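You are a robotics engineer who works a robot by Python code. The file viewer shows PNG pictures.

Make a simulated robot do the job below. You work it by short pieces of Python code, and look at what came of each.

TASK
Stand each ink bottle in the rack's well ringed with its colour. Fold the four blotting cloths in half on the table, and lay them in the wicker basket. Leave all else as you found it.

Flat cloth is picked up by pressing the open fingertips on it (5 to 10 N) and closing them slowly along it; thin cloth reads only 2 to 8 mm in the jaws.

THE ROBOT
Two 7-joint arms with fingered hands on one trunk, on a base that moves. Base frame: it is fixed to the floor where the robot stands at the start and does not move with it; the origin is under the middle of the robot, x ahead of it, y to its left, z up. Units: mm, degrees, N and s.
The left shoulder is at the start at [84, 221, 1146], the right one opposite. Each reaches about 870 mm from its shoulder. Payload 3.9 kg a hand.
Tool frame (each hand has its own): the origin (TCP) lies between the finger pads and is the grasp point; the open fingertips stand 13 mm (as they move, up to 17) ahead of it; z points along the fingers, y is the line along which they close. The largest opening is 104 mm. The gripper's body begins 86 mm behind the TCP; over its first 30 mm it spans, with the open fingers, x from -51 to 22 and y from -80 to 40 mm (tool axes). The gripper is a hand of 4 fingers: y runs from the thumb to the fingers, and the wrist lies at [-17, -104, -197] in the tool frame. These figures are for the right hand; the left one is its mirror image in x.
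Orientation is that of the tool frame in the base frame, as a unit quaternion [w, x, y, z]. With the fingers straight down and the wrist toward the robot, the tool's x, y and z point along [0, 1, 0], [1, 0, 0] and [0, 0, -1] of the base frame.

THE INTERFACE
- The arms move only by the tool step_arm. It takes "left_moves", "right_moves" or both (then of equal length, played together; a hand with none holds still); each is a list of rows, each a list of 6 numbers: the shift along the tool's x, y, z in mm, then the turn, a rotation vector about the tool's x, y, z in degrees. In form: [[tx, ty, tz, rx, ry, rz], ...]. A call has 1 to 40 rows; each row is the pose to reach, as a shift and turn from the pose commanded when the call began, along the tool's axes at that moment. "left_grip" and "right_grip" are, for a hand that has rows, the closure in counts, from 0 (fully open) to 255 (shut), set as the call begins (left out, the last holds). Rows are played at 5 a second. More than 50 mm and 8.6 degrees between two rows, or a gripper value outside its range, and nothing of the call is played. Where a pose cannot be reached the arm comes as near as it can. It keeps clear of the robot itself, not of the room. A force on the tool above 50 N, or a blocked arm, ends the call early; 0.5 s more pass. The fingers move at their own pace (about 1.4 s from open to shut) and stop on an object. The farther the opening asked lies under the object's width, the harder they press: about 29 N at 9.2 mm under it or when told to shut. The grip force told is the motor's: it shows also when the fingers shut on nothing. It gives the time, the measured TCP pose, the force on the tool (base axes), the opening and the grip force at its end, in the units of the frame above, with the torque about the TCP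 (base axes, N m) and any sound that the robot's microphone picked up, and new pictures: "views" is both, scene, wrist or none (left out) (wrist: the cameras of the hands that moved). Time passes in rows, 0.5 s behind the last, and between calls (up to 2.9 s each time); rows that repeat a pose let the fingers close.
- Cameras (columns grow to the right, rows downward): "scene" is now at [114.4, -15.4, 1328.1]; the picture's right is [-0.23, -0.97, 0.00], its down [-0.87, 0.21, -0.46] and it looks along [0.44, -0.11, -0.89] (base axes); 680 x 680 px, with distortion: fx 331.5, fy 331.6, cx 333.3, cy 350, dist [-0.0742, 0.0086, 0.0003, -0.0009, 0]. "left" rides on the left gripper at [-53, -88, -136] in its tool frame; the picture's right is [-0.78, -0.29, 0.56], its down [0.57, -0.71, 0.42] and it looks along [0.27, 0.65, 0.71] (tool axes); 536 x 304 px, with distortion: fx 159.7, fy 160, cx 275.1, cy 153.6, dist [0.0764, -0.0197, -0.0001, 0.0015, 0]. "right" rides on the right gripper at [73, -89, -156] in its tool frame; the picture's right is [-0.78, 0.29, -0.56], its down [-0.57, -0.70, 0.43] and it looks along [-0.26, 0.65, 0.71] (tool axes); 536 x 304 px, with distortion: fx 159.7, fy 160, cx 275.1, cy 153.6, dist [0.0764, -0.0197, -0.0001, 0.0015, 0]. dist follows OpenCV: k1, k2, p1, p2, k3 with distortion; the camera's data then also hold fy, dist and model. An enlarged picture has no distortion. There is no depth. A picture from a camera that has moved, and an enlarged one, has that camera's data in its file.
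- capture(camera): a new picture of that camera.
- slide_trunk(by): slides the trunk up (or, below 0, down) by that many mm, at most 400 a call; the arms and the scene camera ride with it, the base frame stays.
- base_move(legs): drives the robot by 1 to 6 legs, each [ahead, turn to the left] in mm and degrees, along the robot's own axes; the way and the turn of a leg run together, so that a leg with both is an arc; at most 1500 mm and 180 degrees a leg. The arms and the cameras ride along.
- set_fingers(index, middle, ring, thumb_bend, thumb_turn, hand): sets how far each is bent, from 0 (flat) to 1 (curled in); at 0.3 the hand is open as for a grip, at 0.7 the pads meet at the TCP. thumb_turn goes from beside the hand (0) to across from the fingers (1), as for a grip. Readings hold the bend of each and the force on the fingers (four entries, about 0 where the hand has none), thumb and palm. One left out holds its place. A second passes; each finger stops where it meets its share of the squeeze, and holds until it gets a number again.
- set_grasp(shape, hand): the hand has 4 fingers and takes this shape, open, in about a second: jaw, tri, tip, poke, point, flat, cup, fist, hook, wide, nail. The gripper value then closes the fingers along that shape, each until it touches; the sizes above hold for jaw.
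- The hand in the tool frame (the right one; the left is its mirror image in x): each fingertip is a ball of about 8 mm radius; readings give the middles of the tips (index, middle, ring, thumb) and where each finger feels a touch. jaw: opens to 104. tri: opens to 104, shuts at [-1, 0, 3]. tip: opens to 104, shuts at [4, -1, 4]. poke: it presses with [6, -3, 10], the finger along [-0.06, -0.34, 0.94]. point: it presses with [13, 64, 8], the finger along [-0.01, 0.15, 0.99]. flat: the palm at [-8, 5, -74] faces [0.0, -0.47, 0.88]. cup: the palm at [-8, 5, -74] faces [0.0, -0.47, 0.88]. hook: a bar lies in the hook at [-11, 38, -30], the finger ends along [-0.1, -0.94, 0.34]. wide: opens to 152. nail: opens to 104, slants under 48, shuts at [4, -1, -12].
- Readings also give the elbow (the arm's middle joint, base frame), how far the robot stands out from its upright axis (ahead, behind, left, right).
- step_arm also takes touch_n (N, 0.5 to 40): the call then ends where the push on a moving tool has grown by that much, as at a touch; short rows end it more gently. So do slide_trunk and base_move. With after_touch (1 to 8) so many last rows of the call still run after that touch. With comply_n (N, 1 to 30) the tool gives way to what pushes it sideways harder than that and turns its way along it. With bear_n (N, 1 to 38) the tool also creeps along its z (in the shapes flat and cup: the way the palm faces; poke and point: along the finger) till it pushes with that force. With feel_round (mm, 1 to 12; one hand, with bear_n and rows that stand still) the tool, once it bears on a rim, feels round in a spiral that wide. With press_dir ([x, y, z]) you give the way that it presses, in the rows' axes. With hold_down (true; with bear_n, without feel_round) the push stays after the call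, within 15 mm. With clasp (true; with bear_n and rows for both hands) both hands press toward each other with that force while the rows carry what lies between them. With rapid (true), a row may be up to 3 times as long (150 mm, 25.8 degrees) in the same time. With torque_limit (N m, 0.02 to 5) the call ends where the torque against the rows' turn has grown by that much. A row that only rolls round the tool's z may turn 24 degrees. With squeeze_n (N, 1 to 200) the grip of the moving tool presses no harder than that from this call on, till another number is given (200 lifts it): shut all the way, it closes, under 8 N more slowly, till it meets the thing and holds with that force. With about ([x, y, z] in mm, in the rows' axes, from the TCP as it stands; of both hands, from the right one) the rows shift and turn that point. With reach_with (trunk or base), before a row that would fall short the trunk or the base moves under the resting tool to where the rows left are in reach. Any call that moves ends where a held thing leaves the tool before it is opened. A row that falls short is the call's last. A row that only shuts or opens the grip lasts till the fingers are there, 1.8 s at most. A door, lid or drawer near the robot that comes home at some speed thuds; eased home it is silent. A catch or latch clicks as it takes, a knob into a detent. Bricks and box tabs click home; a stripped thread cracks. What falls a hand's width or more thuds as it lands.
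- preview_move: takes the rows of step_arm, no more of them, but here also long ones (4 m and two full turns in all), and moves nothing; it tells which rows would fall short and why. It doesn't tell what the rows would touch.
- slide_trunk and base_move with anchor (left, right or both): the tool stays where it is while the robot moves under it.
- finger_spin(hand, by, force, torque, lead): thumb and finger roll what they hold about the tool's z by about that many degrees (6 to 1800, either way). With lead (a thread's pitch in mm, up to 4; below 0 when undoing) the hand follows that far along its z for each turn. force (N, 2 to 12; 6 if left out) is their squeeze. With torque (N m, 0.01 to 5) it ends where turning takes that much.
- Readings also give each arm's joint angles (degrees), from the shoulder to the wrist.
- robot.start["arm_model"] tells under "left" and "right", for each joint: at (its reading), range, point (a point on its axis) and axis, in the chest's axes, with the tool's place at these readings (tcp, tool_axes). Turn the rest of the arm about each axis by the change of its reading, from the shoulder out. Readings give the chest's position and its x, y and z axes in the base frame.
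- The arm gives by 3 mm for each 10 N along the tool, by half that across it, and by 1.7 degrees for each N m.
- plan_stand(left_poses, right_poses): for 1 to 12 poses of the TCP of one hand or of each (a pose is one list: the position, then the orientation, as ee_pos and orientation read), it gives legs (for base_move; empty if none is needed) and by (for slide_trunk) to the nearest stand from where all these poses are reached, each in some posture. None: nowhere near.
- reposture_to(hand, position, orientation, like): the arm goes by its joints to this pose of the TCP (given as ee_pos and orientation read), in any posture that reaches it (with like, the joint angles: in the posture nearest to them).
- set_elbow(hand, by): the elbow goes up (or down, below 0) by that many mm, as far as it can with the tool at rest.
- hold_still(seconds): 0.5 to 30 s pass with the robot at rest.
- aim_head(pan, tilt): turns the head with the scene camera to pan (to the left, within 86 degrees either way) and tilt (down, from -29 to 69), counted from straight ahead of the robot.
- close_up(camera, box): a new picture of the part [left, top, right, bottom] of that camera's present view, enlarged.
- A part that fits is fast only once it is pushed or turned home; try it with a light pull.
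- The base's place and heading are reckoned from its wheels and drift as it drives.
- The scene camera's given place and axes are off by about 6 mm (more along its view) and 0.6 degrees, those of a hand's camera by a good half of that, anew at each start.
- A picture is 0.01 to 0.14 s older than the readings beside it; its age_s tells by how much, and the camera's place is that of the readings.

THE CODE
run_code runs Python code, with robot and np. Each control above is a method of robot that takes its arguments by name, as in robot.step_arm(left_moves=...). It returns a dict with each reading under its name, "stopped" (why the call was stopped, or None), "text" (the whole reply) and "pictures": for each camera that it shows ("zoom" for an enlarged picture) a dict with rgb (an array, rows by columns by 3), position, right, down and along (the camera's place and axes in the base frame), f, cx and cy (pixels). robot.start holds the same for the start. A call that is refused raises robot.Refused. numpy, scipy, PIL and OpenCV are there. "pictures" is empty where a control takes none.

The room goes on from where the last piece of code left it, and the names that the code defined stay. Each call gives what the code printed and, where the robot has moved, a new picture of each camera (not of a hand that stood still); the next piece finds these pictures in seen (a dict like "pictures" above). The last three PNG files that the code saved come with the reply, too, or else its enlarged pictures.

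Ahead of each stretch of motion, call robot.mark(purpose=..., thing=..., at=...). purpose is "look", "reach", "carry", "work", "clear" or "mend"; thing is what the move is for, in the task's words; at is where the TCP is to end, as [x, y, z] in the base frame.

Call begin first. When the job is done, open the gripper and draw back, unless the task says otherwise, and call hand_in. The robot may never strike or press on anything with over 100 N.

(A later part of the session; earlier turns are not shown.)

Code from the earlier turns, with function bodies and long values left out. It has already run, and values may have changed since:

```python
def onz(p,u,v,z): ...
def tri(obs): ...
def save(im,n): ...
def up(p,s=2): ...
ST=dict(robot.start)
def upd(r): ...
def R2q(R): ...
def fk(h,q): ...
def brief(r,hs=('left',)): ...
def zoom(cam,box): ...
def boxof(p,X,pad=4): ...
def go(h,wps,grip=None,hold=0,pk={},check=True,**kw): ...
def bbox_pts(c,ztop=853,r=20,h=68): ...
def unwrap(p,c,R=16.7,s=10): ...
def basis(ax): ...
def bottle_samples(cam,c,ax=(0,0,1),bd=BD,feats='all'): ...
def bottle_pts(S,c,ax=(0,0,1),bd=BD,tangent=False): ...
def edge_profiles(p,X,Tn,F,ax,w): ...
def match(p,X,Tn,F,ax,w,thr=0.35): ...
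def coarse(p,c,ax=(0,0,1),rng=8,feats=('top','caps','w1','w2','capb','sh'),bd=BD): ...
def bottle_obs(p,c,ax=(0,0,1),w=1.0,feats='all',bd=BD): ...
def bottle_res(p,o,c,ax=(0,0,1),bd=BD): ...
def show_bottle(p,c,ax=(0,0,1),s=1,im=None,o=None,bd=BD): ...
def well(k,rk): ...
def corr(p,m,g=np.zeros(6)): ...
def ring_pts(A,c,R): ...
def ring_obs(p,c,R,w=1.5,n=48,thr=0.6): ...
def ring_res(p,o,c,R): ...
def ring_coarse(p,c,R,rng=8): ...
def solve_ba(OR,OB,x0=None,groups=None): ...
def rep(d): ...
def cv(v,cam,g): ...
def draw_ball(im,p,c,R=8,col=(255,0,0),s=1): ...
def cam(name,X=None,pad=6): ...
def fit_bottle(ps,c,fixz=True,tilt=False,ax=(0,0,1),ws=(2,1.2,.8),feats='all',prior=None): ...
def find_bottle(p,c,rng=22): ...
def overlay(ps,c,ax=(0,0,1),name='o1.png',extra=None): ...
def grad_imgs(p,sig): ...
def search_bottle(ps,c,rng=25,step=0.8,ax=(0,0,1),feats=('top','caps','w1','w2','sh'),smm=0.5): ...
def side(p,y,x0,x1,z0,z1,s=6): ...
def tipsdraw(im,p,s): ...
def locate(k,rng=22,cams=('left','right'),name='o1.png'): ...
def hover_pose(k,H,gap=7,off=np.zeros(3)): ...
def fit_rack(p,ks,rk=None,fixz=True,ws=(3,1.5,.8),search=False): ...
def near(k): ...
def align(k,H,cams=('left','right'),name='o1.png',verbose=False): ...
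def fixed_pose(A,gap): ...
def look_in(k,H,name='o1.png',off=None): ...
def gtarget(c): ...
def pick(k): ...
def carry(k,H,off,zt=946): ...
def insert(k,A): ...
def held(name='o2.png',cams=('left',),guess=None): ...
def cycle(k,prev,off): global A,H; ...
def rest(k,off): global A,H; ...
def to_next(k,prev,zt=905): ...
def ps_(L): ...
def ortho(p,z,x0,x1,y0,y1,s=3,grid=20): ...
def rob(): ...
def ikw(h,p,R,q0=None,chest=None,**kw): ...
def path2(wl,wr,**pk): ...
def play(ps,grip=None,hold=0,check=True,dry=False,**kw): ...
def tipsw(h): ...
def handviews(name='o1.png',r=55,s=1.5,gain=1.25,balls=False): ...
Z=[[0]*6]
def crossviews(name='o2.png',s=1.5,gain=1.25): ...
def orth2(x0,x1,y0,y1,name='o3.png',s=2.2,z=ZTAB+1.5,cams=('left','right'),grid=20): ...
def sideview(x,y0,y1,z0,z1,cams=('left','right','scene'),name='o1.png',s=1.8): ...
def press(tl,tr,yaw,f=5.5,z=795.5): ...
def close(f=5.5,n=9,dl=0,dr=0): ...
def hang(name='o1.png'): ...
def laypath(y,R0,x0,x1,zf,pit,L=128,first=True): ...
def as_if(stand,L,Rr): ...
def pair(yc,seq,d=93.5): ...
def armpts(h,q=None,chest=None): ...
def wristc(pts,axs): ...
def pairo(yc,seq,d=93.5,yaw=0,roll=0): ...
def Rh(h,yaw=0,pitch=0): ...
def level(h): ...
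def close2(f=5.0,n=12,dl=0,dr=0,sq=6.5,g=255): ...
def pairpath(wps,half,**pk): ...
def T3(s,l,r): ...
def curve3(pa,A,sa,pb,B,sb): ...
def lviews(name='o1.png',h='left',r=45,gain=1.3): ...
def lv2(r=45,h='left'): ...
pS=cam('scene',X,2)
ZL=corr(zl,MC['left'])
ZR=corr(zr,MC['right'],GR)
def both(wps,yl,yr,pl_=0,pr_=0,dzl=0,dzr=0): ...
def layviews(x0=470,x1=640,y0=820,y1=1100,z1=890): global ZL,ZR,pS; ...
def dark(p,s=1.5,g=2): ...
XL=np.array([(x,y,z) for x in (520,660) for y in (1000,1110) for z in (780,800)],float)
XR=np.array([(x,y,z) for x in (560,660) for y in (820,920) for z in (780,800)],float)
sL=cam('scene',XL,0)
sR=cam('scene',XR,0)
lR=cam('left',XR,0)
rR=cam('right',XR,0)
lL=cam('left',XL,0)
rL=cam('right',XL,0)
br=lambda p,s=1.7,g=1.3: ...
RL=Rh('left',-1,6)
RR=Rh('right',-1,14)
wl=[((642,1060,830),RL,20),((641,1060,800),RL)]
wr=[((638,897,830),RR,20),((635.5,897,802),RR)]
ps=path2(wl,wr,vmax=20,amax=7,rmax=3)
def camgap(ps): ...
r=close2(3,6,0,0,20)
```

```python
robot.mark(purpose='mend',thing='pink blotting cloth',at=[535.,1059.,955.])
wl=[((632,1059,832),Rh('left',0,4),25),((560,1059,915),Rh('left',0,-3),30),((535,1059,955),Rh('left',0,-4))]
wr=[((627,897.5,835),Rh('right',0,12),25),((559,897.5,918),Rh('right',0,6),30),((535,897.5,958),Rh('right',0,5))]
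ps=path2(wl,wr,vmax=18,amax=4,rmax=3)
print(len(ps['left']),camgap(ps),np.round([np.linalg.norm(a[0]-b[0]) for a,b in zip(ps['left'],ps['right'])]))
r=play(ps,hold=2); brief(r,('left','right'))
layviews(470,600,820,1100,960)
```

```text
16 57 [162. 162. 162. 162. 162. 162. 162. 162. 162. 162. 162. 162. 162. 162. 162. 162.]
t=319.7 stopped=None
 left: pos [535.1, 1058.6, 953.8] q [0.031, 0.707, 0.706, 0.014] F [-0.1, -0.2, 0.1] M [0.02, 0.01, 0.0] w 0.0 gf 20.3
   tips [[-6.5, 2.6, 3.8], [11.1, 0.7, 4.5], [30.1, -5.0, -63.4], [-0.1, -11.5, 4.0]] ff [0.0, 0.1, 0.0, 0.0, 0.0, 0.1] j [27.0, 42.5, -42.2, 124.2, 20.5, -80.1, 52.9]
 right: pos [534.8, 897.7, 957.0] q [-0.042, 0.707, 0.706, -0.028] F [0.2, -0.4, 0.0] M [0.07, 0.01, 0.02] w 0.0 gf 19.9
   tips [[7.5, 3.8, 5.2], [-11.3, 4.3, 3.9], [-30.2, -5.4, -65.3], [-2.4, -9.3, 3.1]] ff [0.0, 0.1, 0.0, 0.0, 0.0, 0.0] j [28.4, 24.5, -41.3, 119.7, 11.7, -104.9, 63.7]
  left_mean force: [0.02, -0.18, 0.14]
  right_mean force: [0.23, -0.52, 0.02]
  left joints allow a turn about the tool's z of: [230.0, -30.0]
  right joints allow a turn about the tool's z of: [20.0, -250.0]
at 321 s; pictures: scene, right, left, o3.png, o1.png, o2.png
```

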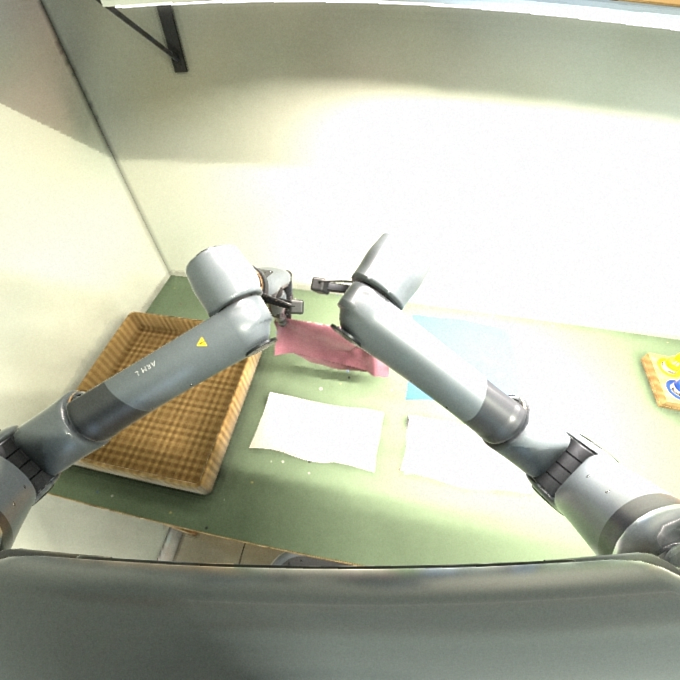

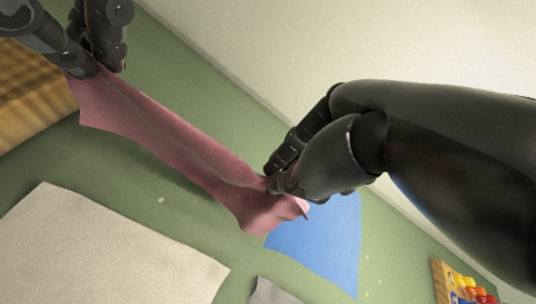

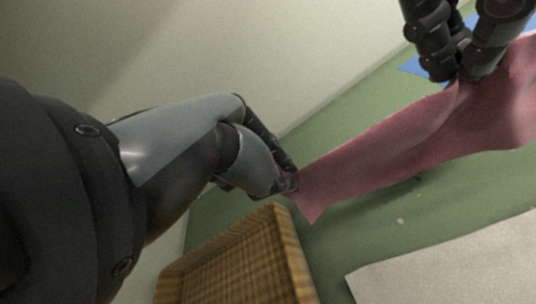

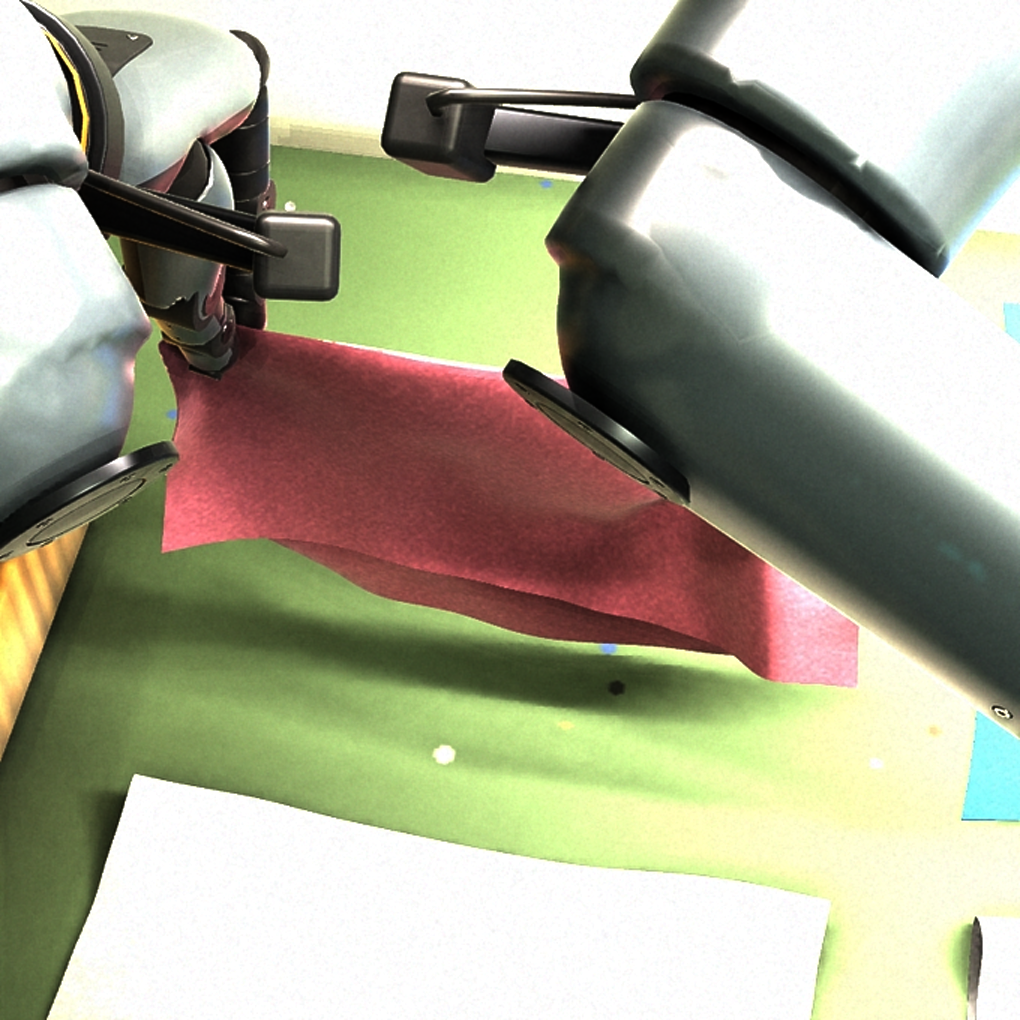

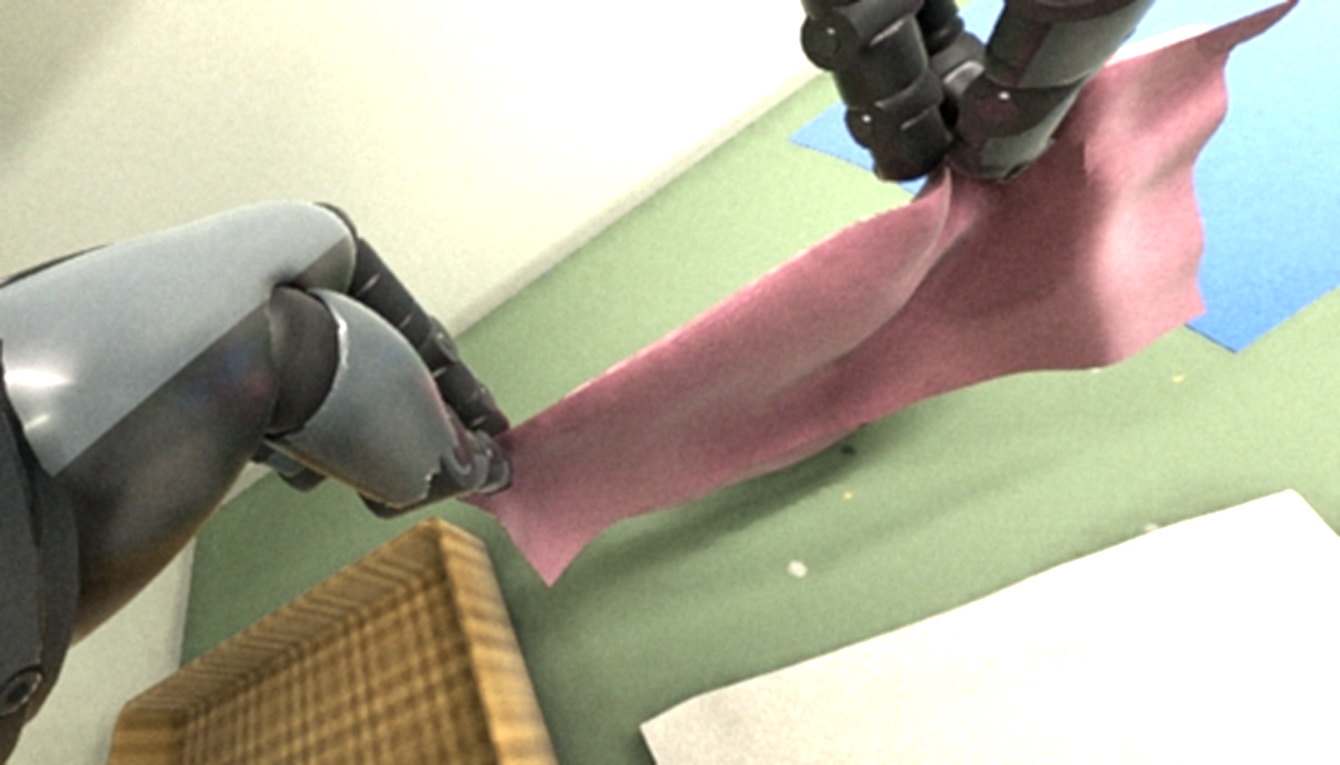

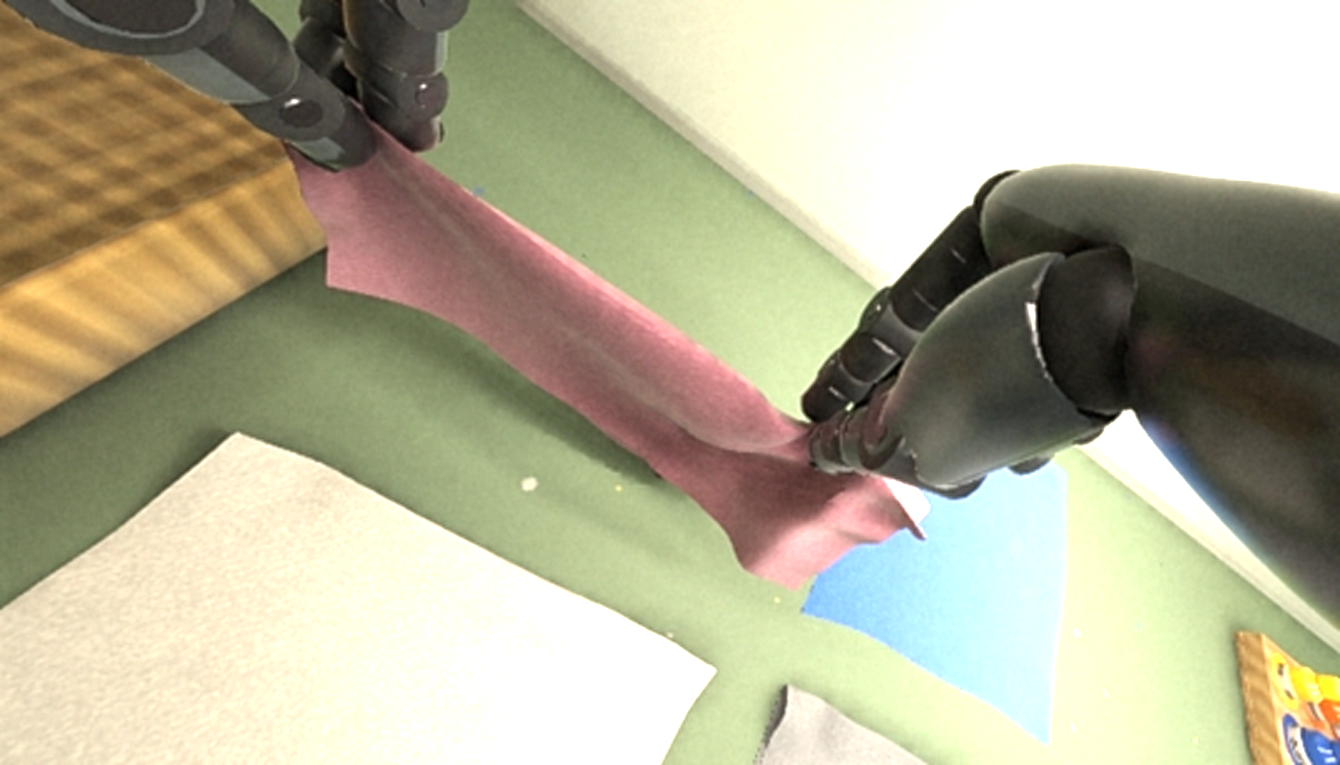

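```python
nS=[(163,551),(260,539),(340,548),(420,572),(550,596),(650,626),(735,655),(775,680),(857,686)]
nL=[(551,586),(580,552),(620,521),(680,505),(740,480),(820,445),(900,411),(1020,374),(1110,365),(1207,314)]
print('near'); curve3(pS,nS,1.5,ZL,nL,2.5)
print('NL',tri([(pS,163/1.5,551/1.5),(ZL,551/2.5,586/2.5),(ZR,328/2.5,286/2.5)]))
print('NR',tri([(pS,857/1.5,686/1.5),(ZL,1207/2.5,314/2.5),(ZR,797/2.5,589/2.5)]))
print('KR',tri([(ZL,1297/2.5,2/2.5),(ZR,925/2.5,540/2.5)]))
for u,v in [(280,543),(380,596),(460,614),(540,637),(640,646),(730,655)]:
    print('far at z=815,825:',onz(pS,u/1.5,v/1.5,815).round(),onz(pS,u/1.5,v/1.5,825).round())
print(tri([(pS,540/1.5,637/1.5),(ZL,800/2.5,463/2.5)]))
```

```text
near
(163, 551) [ 515.1 1084.7  850.8] [0.2, 0.2]
(260, 539) [ 525.8 1053.1  850.6] [0.0, 0.0]
(340, 548) [ 519.4 1022.5  861.2] [0.1, 0.1]
(420, 572) [514.8 994.  860.4] [0.1, 0.1]
(550, 596) [510.5 949.  863.4] [0.0, 0.0]
(650, 626) [510.8 915.1 853.5] [0.0, 0.0]
(735, 655) [488.2 886.3 878.3] [0.0, 0.0]
(775, 680) [489.2 872.4 865.4] [0.0, 0.0]
(857, 686) [494.1 846.3 859.8] [0.8, 0.8]
NL (array([ 515.48, 1084.6 ,  848.69]), [1.0, 0.4, 1.2])
NR (array([494.48, 845.1 , 859.92]), [0.8, 2.0, 2.4])
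KR (array([516.31, 845.88, 952.26]), [0.2, 0.2])
far at z=815,825: [ 549. 1055.  815.] [ 543. 1053.  825.]
far at z=815,825: [ 533. 1014.  815.] [ 526. 1012.  825.]
far at z=815,825: [530. 984. 815.] [523. 983. 825.]
far at z=815,825: [525. 954. 815.] [518. 953. 825.]
far at z=815,825: [527. 919. 815.] [521. 918. 825.]
far at z=815,825: [529. 887. 815.] [522. 887. 825.]
(array([524.18, 954.96, 814.98]), [0.8, 0.8])
at 321 s; pictures: none, as the robot has not moved
```

```python
robot.mark(purpose='work',thing='pink blotting cloth',at=[552.,1056.,884.])
yl,yr=1056.,894.5
wl=[((503,yl,927),Rh('left',0,-4),10),((585,yl,893),Rh('left',0,-2),6),((553,yl,886),Rh('left',0,-2))]
wr=[((503,yr,929),Rh('right',0,4),10),((585,yr,895),Rh('right',0,5),6),((560,yr,886),Rh('right',0,5))]
def seq(*legs,**pk):
    """chain several eased legs (each: wl,wr)"""
    out={'left':[],'right':[]}; save_=dict(ST)
    for wl,wr in legs:
        ps=path2(wl,wr,**pk)
        for h in ps:
            out[h]+=ps[h]; ST[h+'_ee_pos']=list(ps[h][-1][0]); ST[h+'_orientation']=list(R2q(ps[h][-1][1]))
    ST.update(save_); return out
ps=seq(([wl[0][:2]],[wr[0][:2]]),([wl[1][:2]],[wr[1][:2]]),([wl[2][:2]],[wr[2][:2]]),vmax=13,amax=5,rmax=3)
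print(len(ps['left']),camgap(ps))
r=play(ps,hold=1); brief(r,('left','right'))
layviews(480,620,820,1100,890)
```

```text
22 57
t=325.8 stopped=None
 left: pos [553.1, 1056.8, 886.1] q [0.02, 0.708, 0.706, 0.006] F [0.2, 0.0, -0.1] M [-0.01, 0.02, -0.02] w 0.0 gf 19.2
   tips [[-6.5, 2.6, 3.8], [11.1, 0.7, 4.5], [30.1, -5.0, -63.4], [-0.1, -11.5, 4.0]] ff [0.0, 0.0, 0.0, 0.0, 0.0, 0.1] j [25.9, 39.3, -47.0, 113.9, 16.4, -71.9, 52.6]
 right: pos [560.1, 895.0, 885.4] q [-0.043, 0.707, 0.705, -0.022] F [0.3, -0.3, 0.3] M [0.06, 0.05, 0.02] w 0.0 gf 19.8
   tips [[7.5, 3.8, 5.2], [-11.3, 4.3, 3.9], [-30.2, -5.4, -65.3], [-2.4, -9.3, 3.1]] ff [0.0, 0.1, 0.0, 0.0, 0.0, 0.0] j [24.9, 25.8, -44.1, 110.6, 8.8, -91.7, 64.1]
  left joints allow a turn about the tool's z of: [220.0, -30.0]
  right joints allow a turn about the tool's z of: [20.0, -240.0]
at 326 s; pictures: scene, right, left, o3.png, o1.png, o2.png
```

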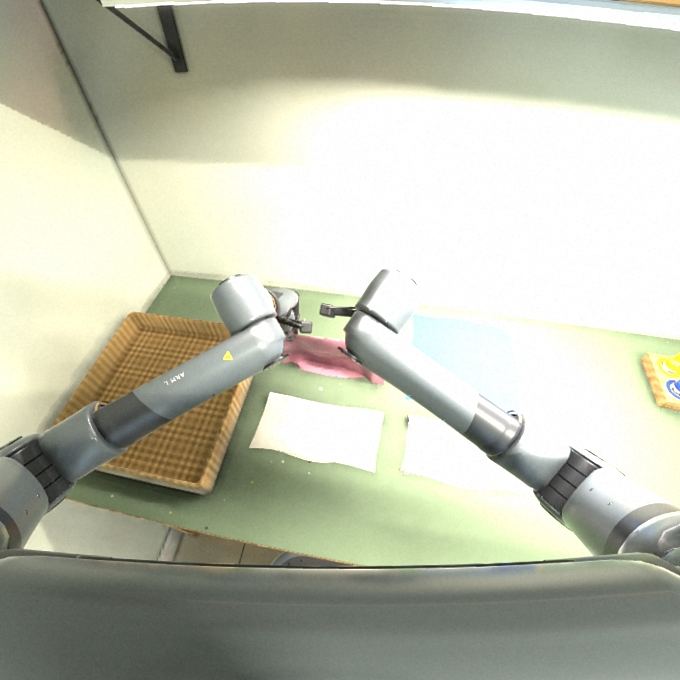

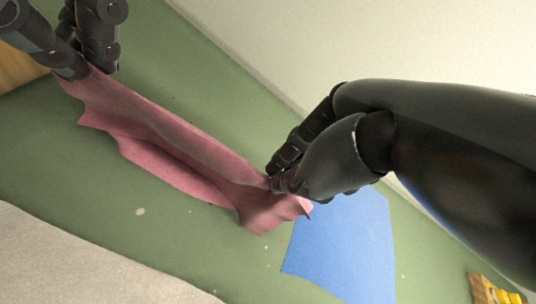

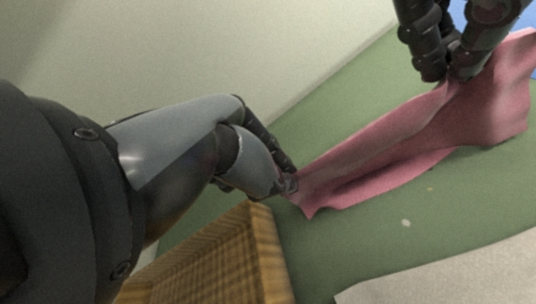

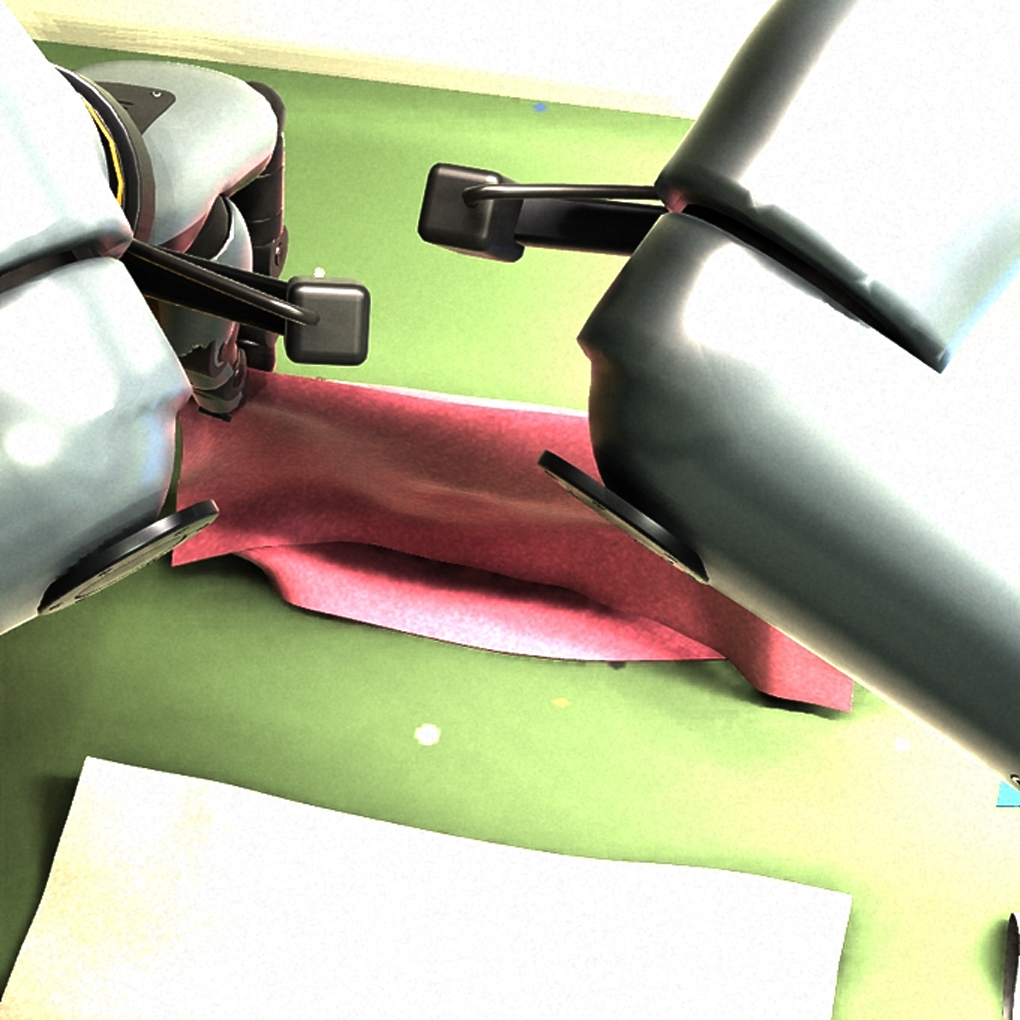

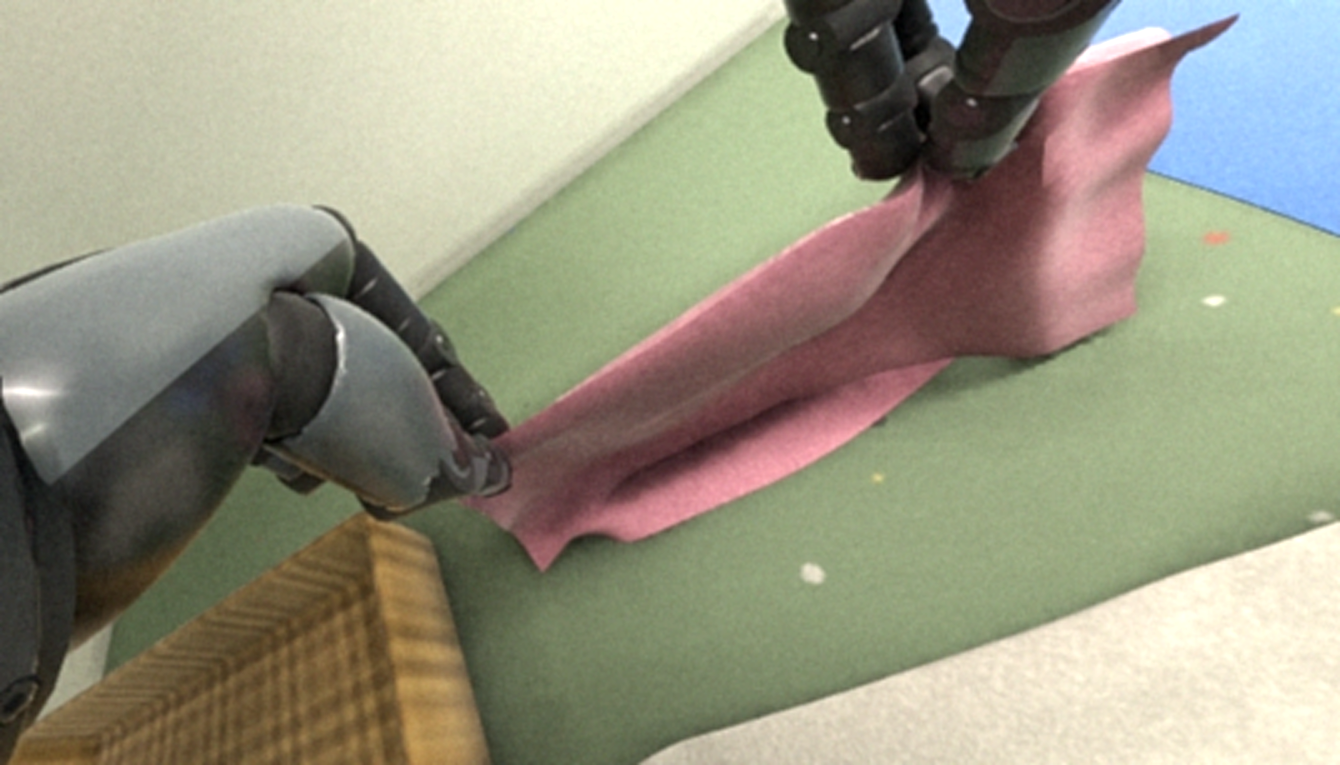

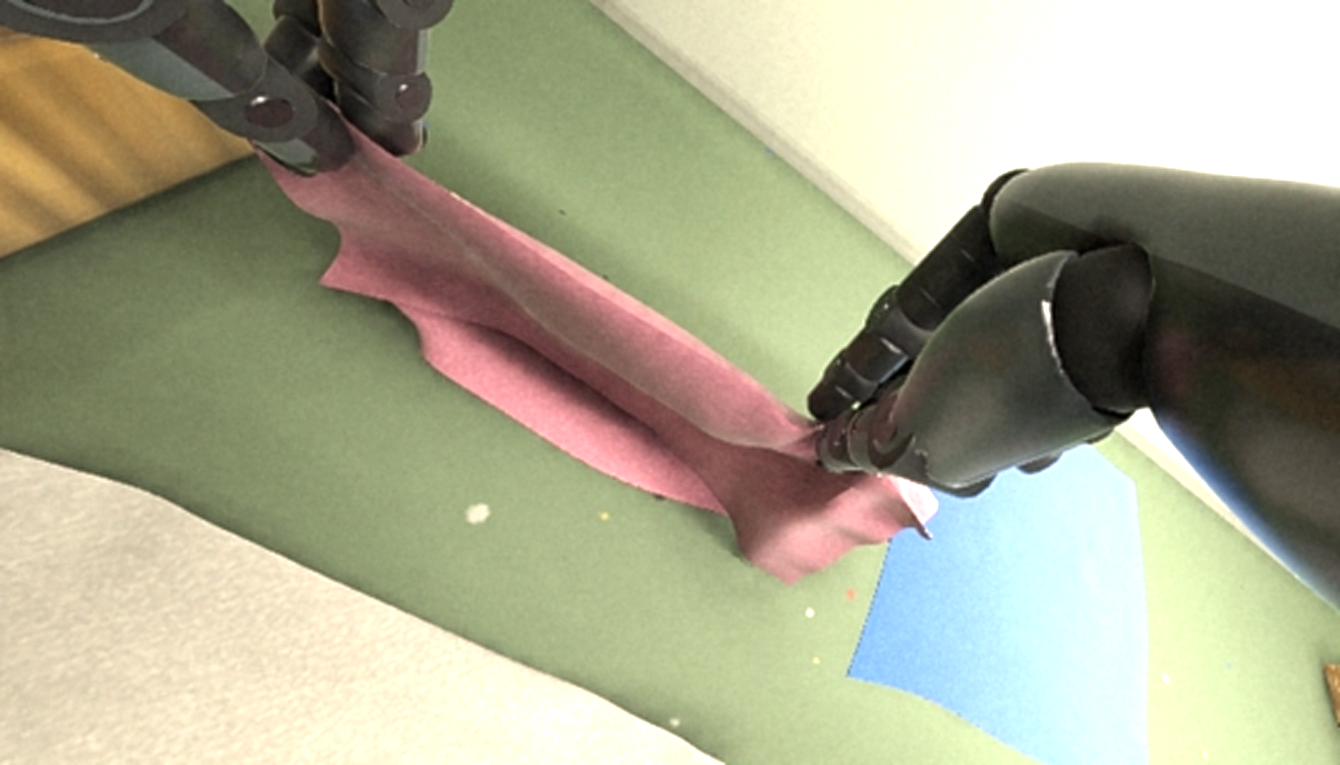

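```python
XL=np.array([(x,y,z) for x in (525,580) for y in (1020,1100) for z in (778,810)],float)
sL=cam('scene',XL,0); lL=cam('left',XL,0); rL=cam('right',XL,0)
save(dark(sL,1.4,1.5),'o1.png'); save(np.hstack([br(lL,1.7,1.5),br(rL,1.7,1.5)]),'o2.png')
for u,v in [(235,553),(265,575),(290,603),(400,632),(540,657),(720,659)]: print(onz(pS,u/1.5,v/1.5,781).round())
```

```text
[ 551. 1063.  781.]
[ 543. 1051.  781.]
[ 534. 1040.  781.]
[ 529. 1000.  781.]
[527. 952. 781.]
[536. 892. 781.]
at 326 s; pictures: o1.png, o2.png
```

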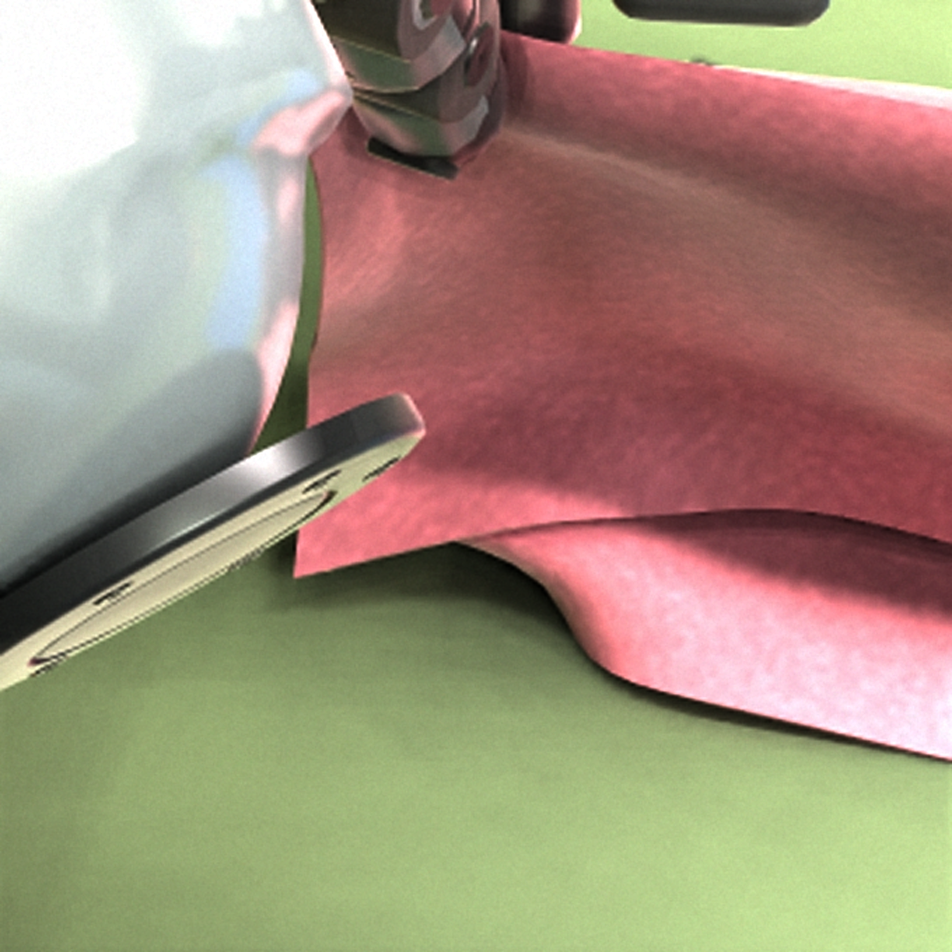

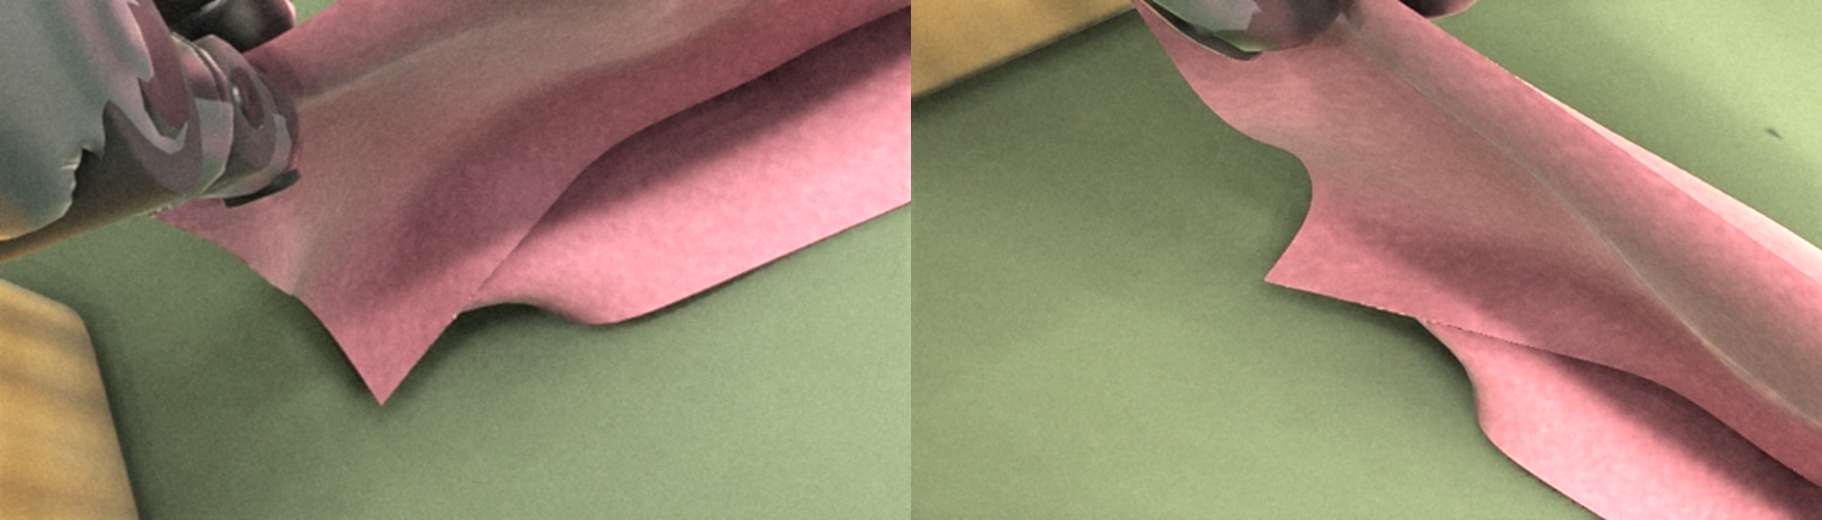

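```python
robot.mark(purpose='mend',thing='pink blotting cloth',at=[612.,1056.,895.])
def W(pts,y,h,dz=0): return [((p[0],y,p[1]+dz),Rh(h,0,p[2]+(7 if h=='right' else 0)))+tuple(p[3:]) for p in pts]
A=[(540,942,2,20),(497,930,6)]
B=[(555,922,8,25),(588,910,8,20),(615,895,8)]
ps=seq((W(A,yl,'left'),W(A,yr,'right')),(W(B,yl,'left'),W(B,yr,'right')),vmax=15,amax=5,rmax=3)
print(len(ps['left']),camgap(ps))
r=play(ps,hold=1); brief(r,('left','right'))
layviews(490,660,820,1100,890)
```

```text
22 56
t=330.6 stopped=None
 left: pos [615.5, 1055.5, 894.4] q [-0.045, 0.704, 0.706, -0.062] F [-0.2, 0.0, 0.2] M [0.0, -0.02, -0.01] w 0.0 gf 20.0
   tips [[-6.5, 2.6, 3.8], [11.1, 0.7, 4.5], [30.1, -5.0, -63.4], [0.0, -9.6, 4.1]] ff [0.1, 0.1, 0.0, 0.0, 0.0, 0.0] j [40.8, 31.5, -45.4, 94.7, 32.7, -77.7, 44.6]
 right: pos [616.2, 894.9, 895.5] q [-0.104, 0.701, 0.701, -0.083] F [0.0, -0.3, 0.0] M [0.05, -0.02, 0.0] w 0.0 gf 20.1
   tips [[7.5, 3.8, 5.2], [-11.3, 4.3, 3.9], [-30.2, -5.4, -65.3], [-2.4, -9.3, 3.1]] ff [0.0, 0.0, 0.1, 0.1, 0.0, 0.0] j [35.8, 22.2, -37.4, 94.9, 23.0, -93.6, 56.4]
  left joints allow a turn about the tool's z of: [100.0, -20.0]
  right joints allow a turn about the tool's z of: [20.0, -120.0]
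at 331 s; pictures: scene, right, left, o3.png, o1.png, o2.png
```

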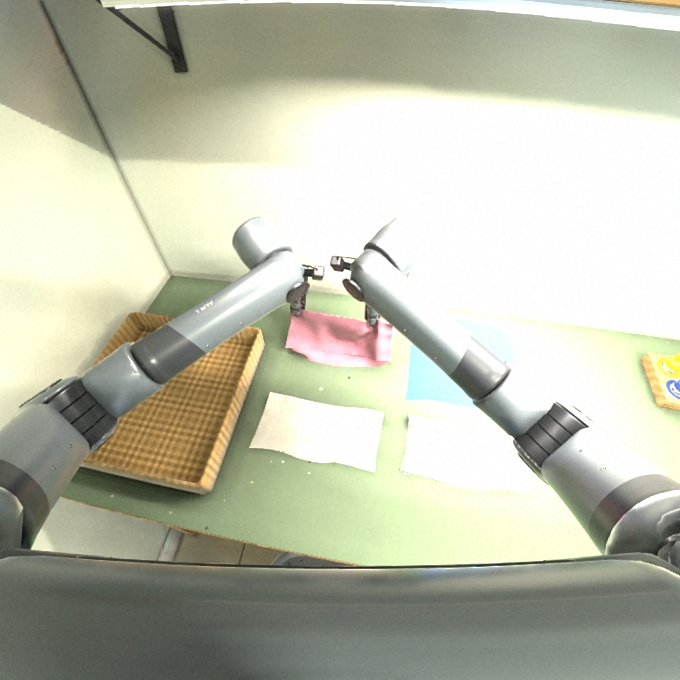

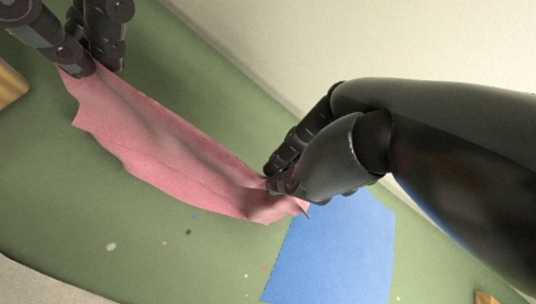

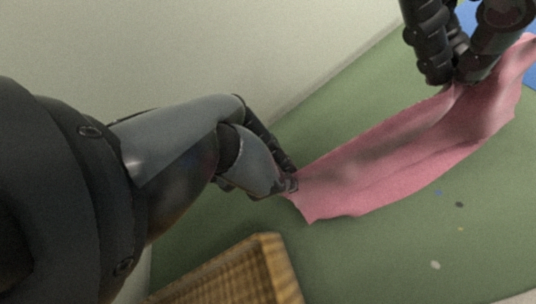

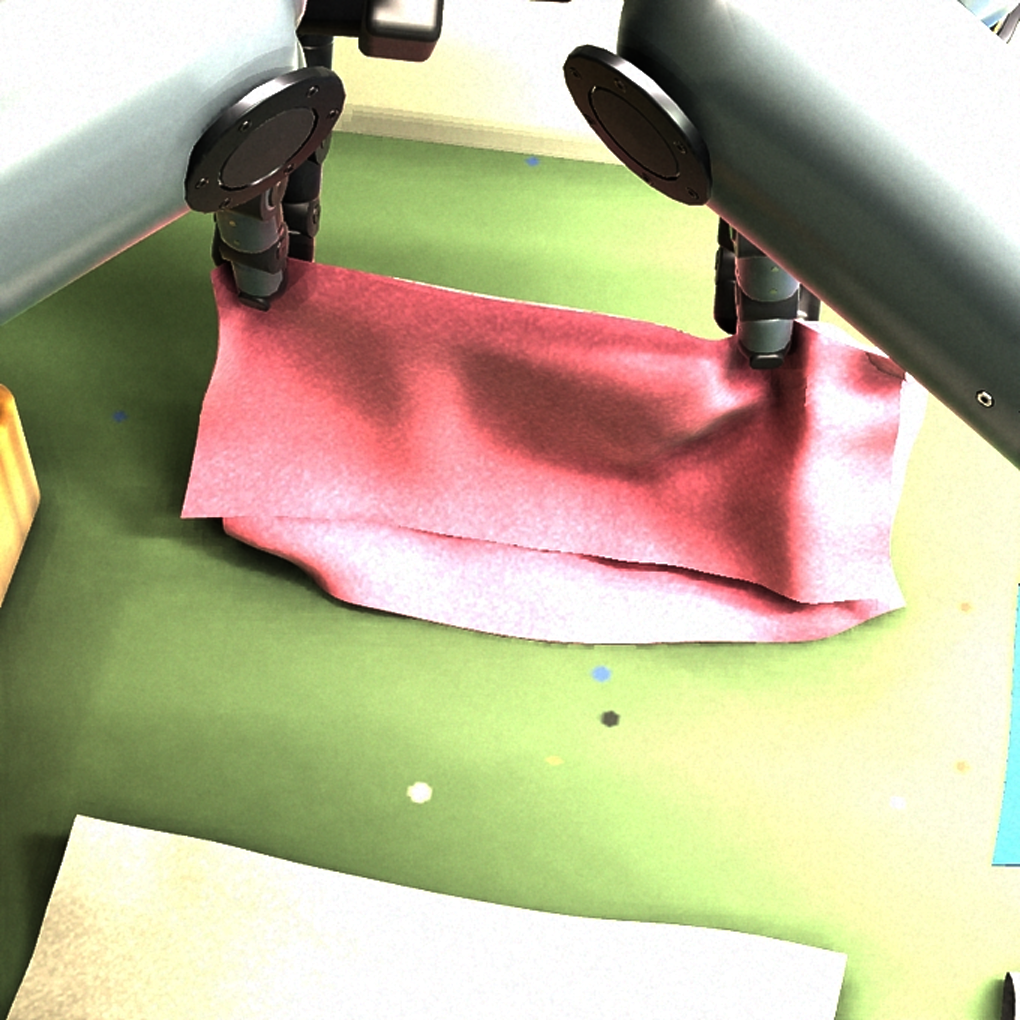

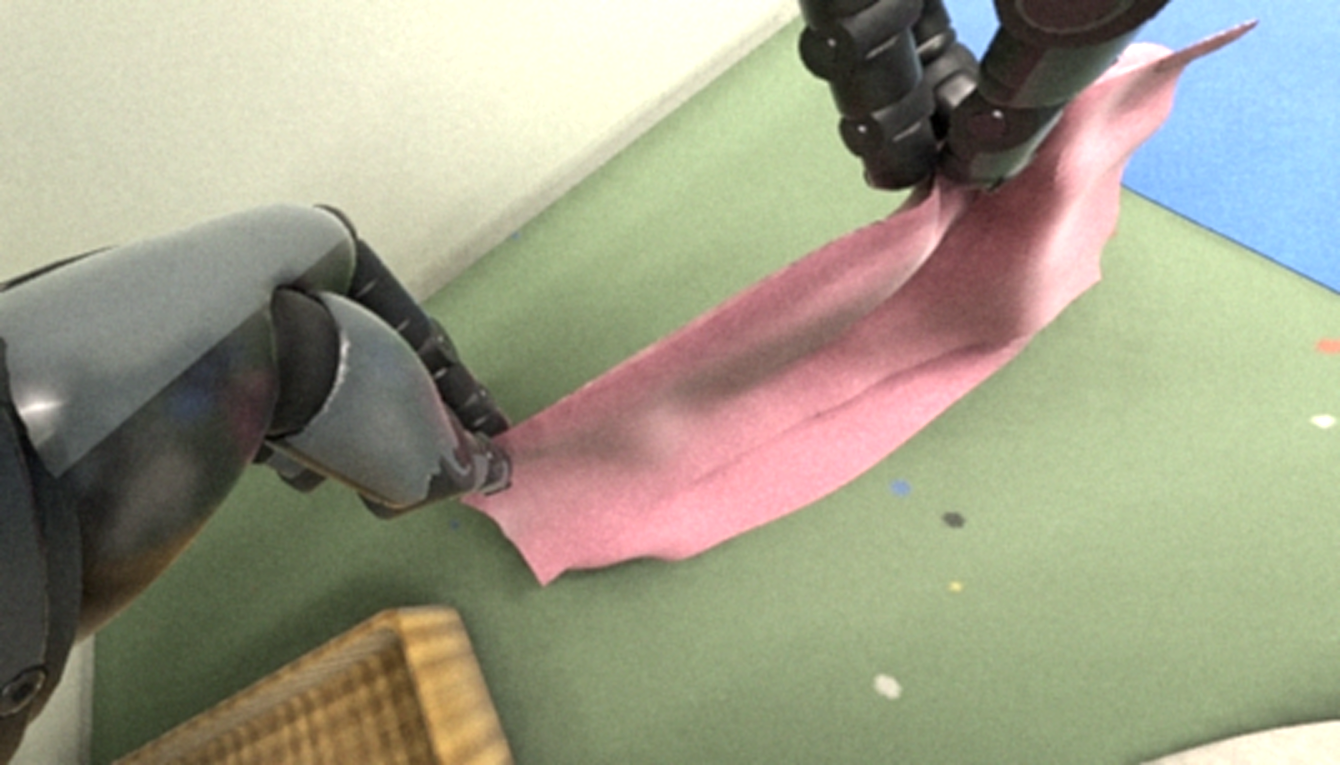

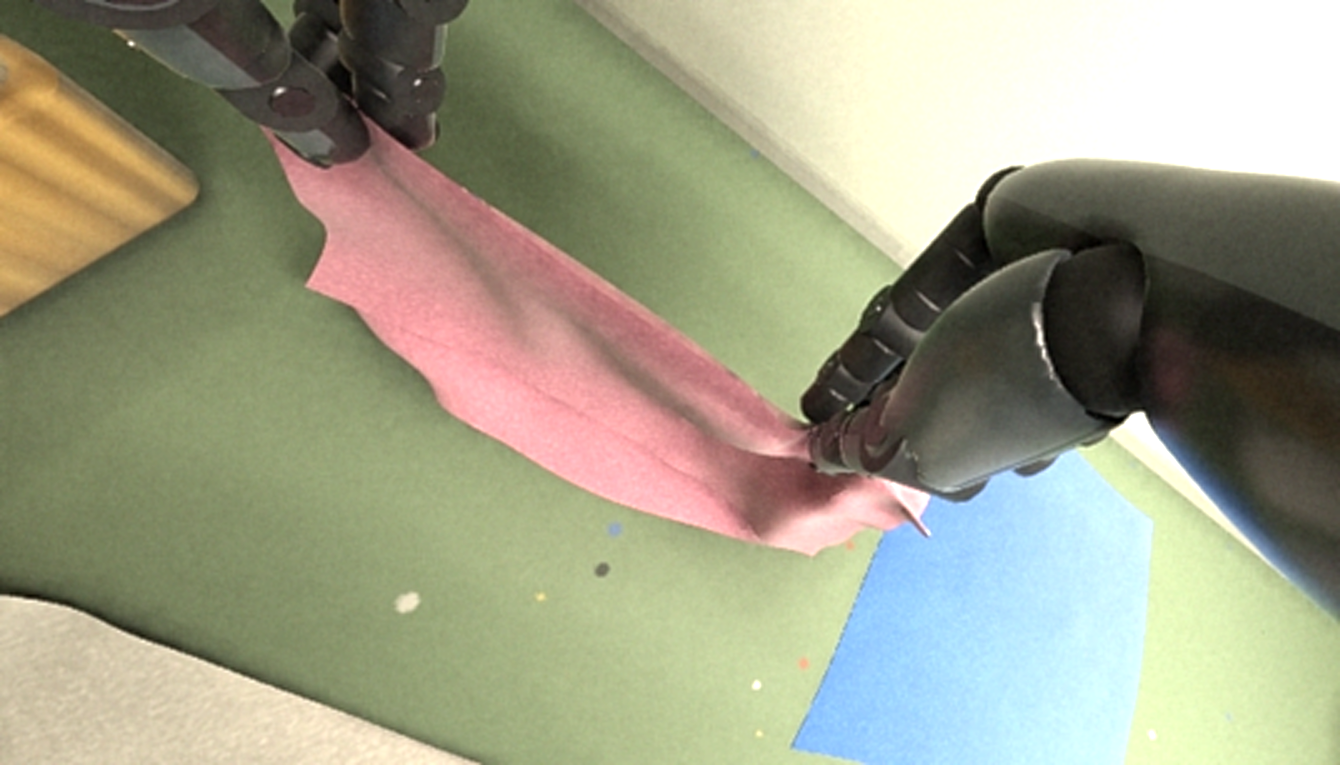

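```python
robot.mark(purpose='mend',thing='pink blotting cloth',at=[565.,1056.,880.])
A=[(640,940,0,25),(682,938,-10)]
B=[(655,915,-15,25),(620,887,-19,20),(565,880,-22)]
ps=seq((W(A,yl,'left'),W(A,yr,'right')),(W(B,yl,'left'),W(B,yr,'right')),vmax=15,amax=5,rmax=3.5)
print(len(ps['left']),camgap(ps))
r=play(ps,hold=1); brief(r,('left','right'))
layviews(520,720,820,1100,890)
```

```text
21 56
t=335.6 stopped=None
 left: pos [564.3, 1056.4, 879.7] q [0.137, 0.696, 0.693, 0.126] F [0.2, -0.5, -0.2] M [0.02, -0.01, -0.01] w 0.0 gf 19.8
   tips [[-6.5, 2.6, 3.8], [11.1, -0.3, 3.1], [30.1, -5.0, -63.4], [0.0, -9.6, 4.1]] ff [0.0, 0.1, 0.0, 0.0, 0.1, 0.0] j [14.8, 38.1, -48.0, 112.0, -12.4, -53.1, 62.0]
 right: pos [564.2, 893.9, 879.7] q [0.081, 0.7, 0.703, 0.096] F [0.4, -0.3, 0.1] M [0.07, 0.06, 0.05] w 0.0 gf 20.7
   tips [[7.5, 3.8, 5.2], [-11.3, 4.3, 3.9], [-30.2, -5.4, -65.3], [-3.0, -9.1, 3.2]] ff [0.0, 0.1, 0.1, 0.0, 0.0, 0.0] j [18.2, 29.4, -52.4, 112.1, -16.1, -79.3, 73.1]
  left joints allow a turn about the tool's z of: [70.0, -30.0]
  right joints allow a turn about the tool's z of: [20.0, -280.0]
at 337 s; pictures: scene, right, left, o3.png, o1.png, o2.png
```

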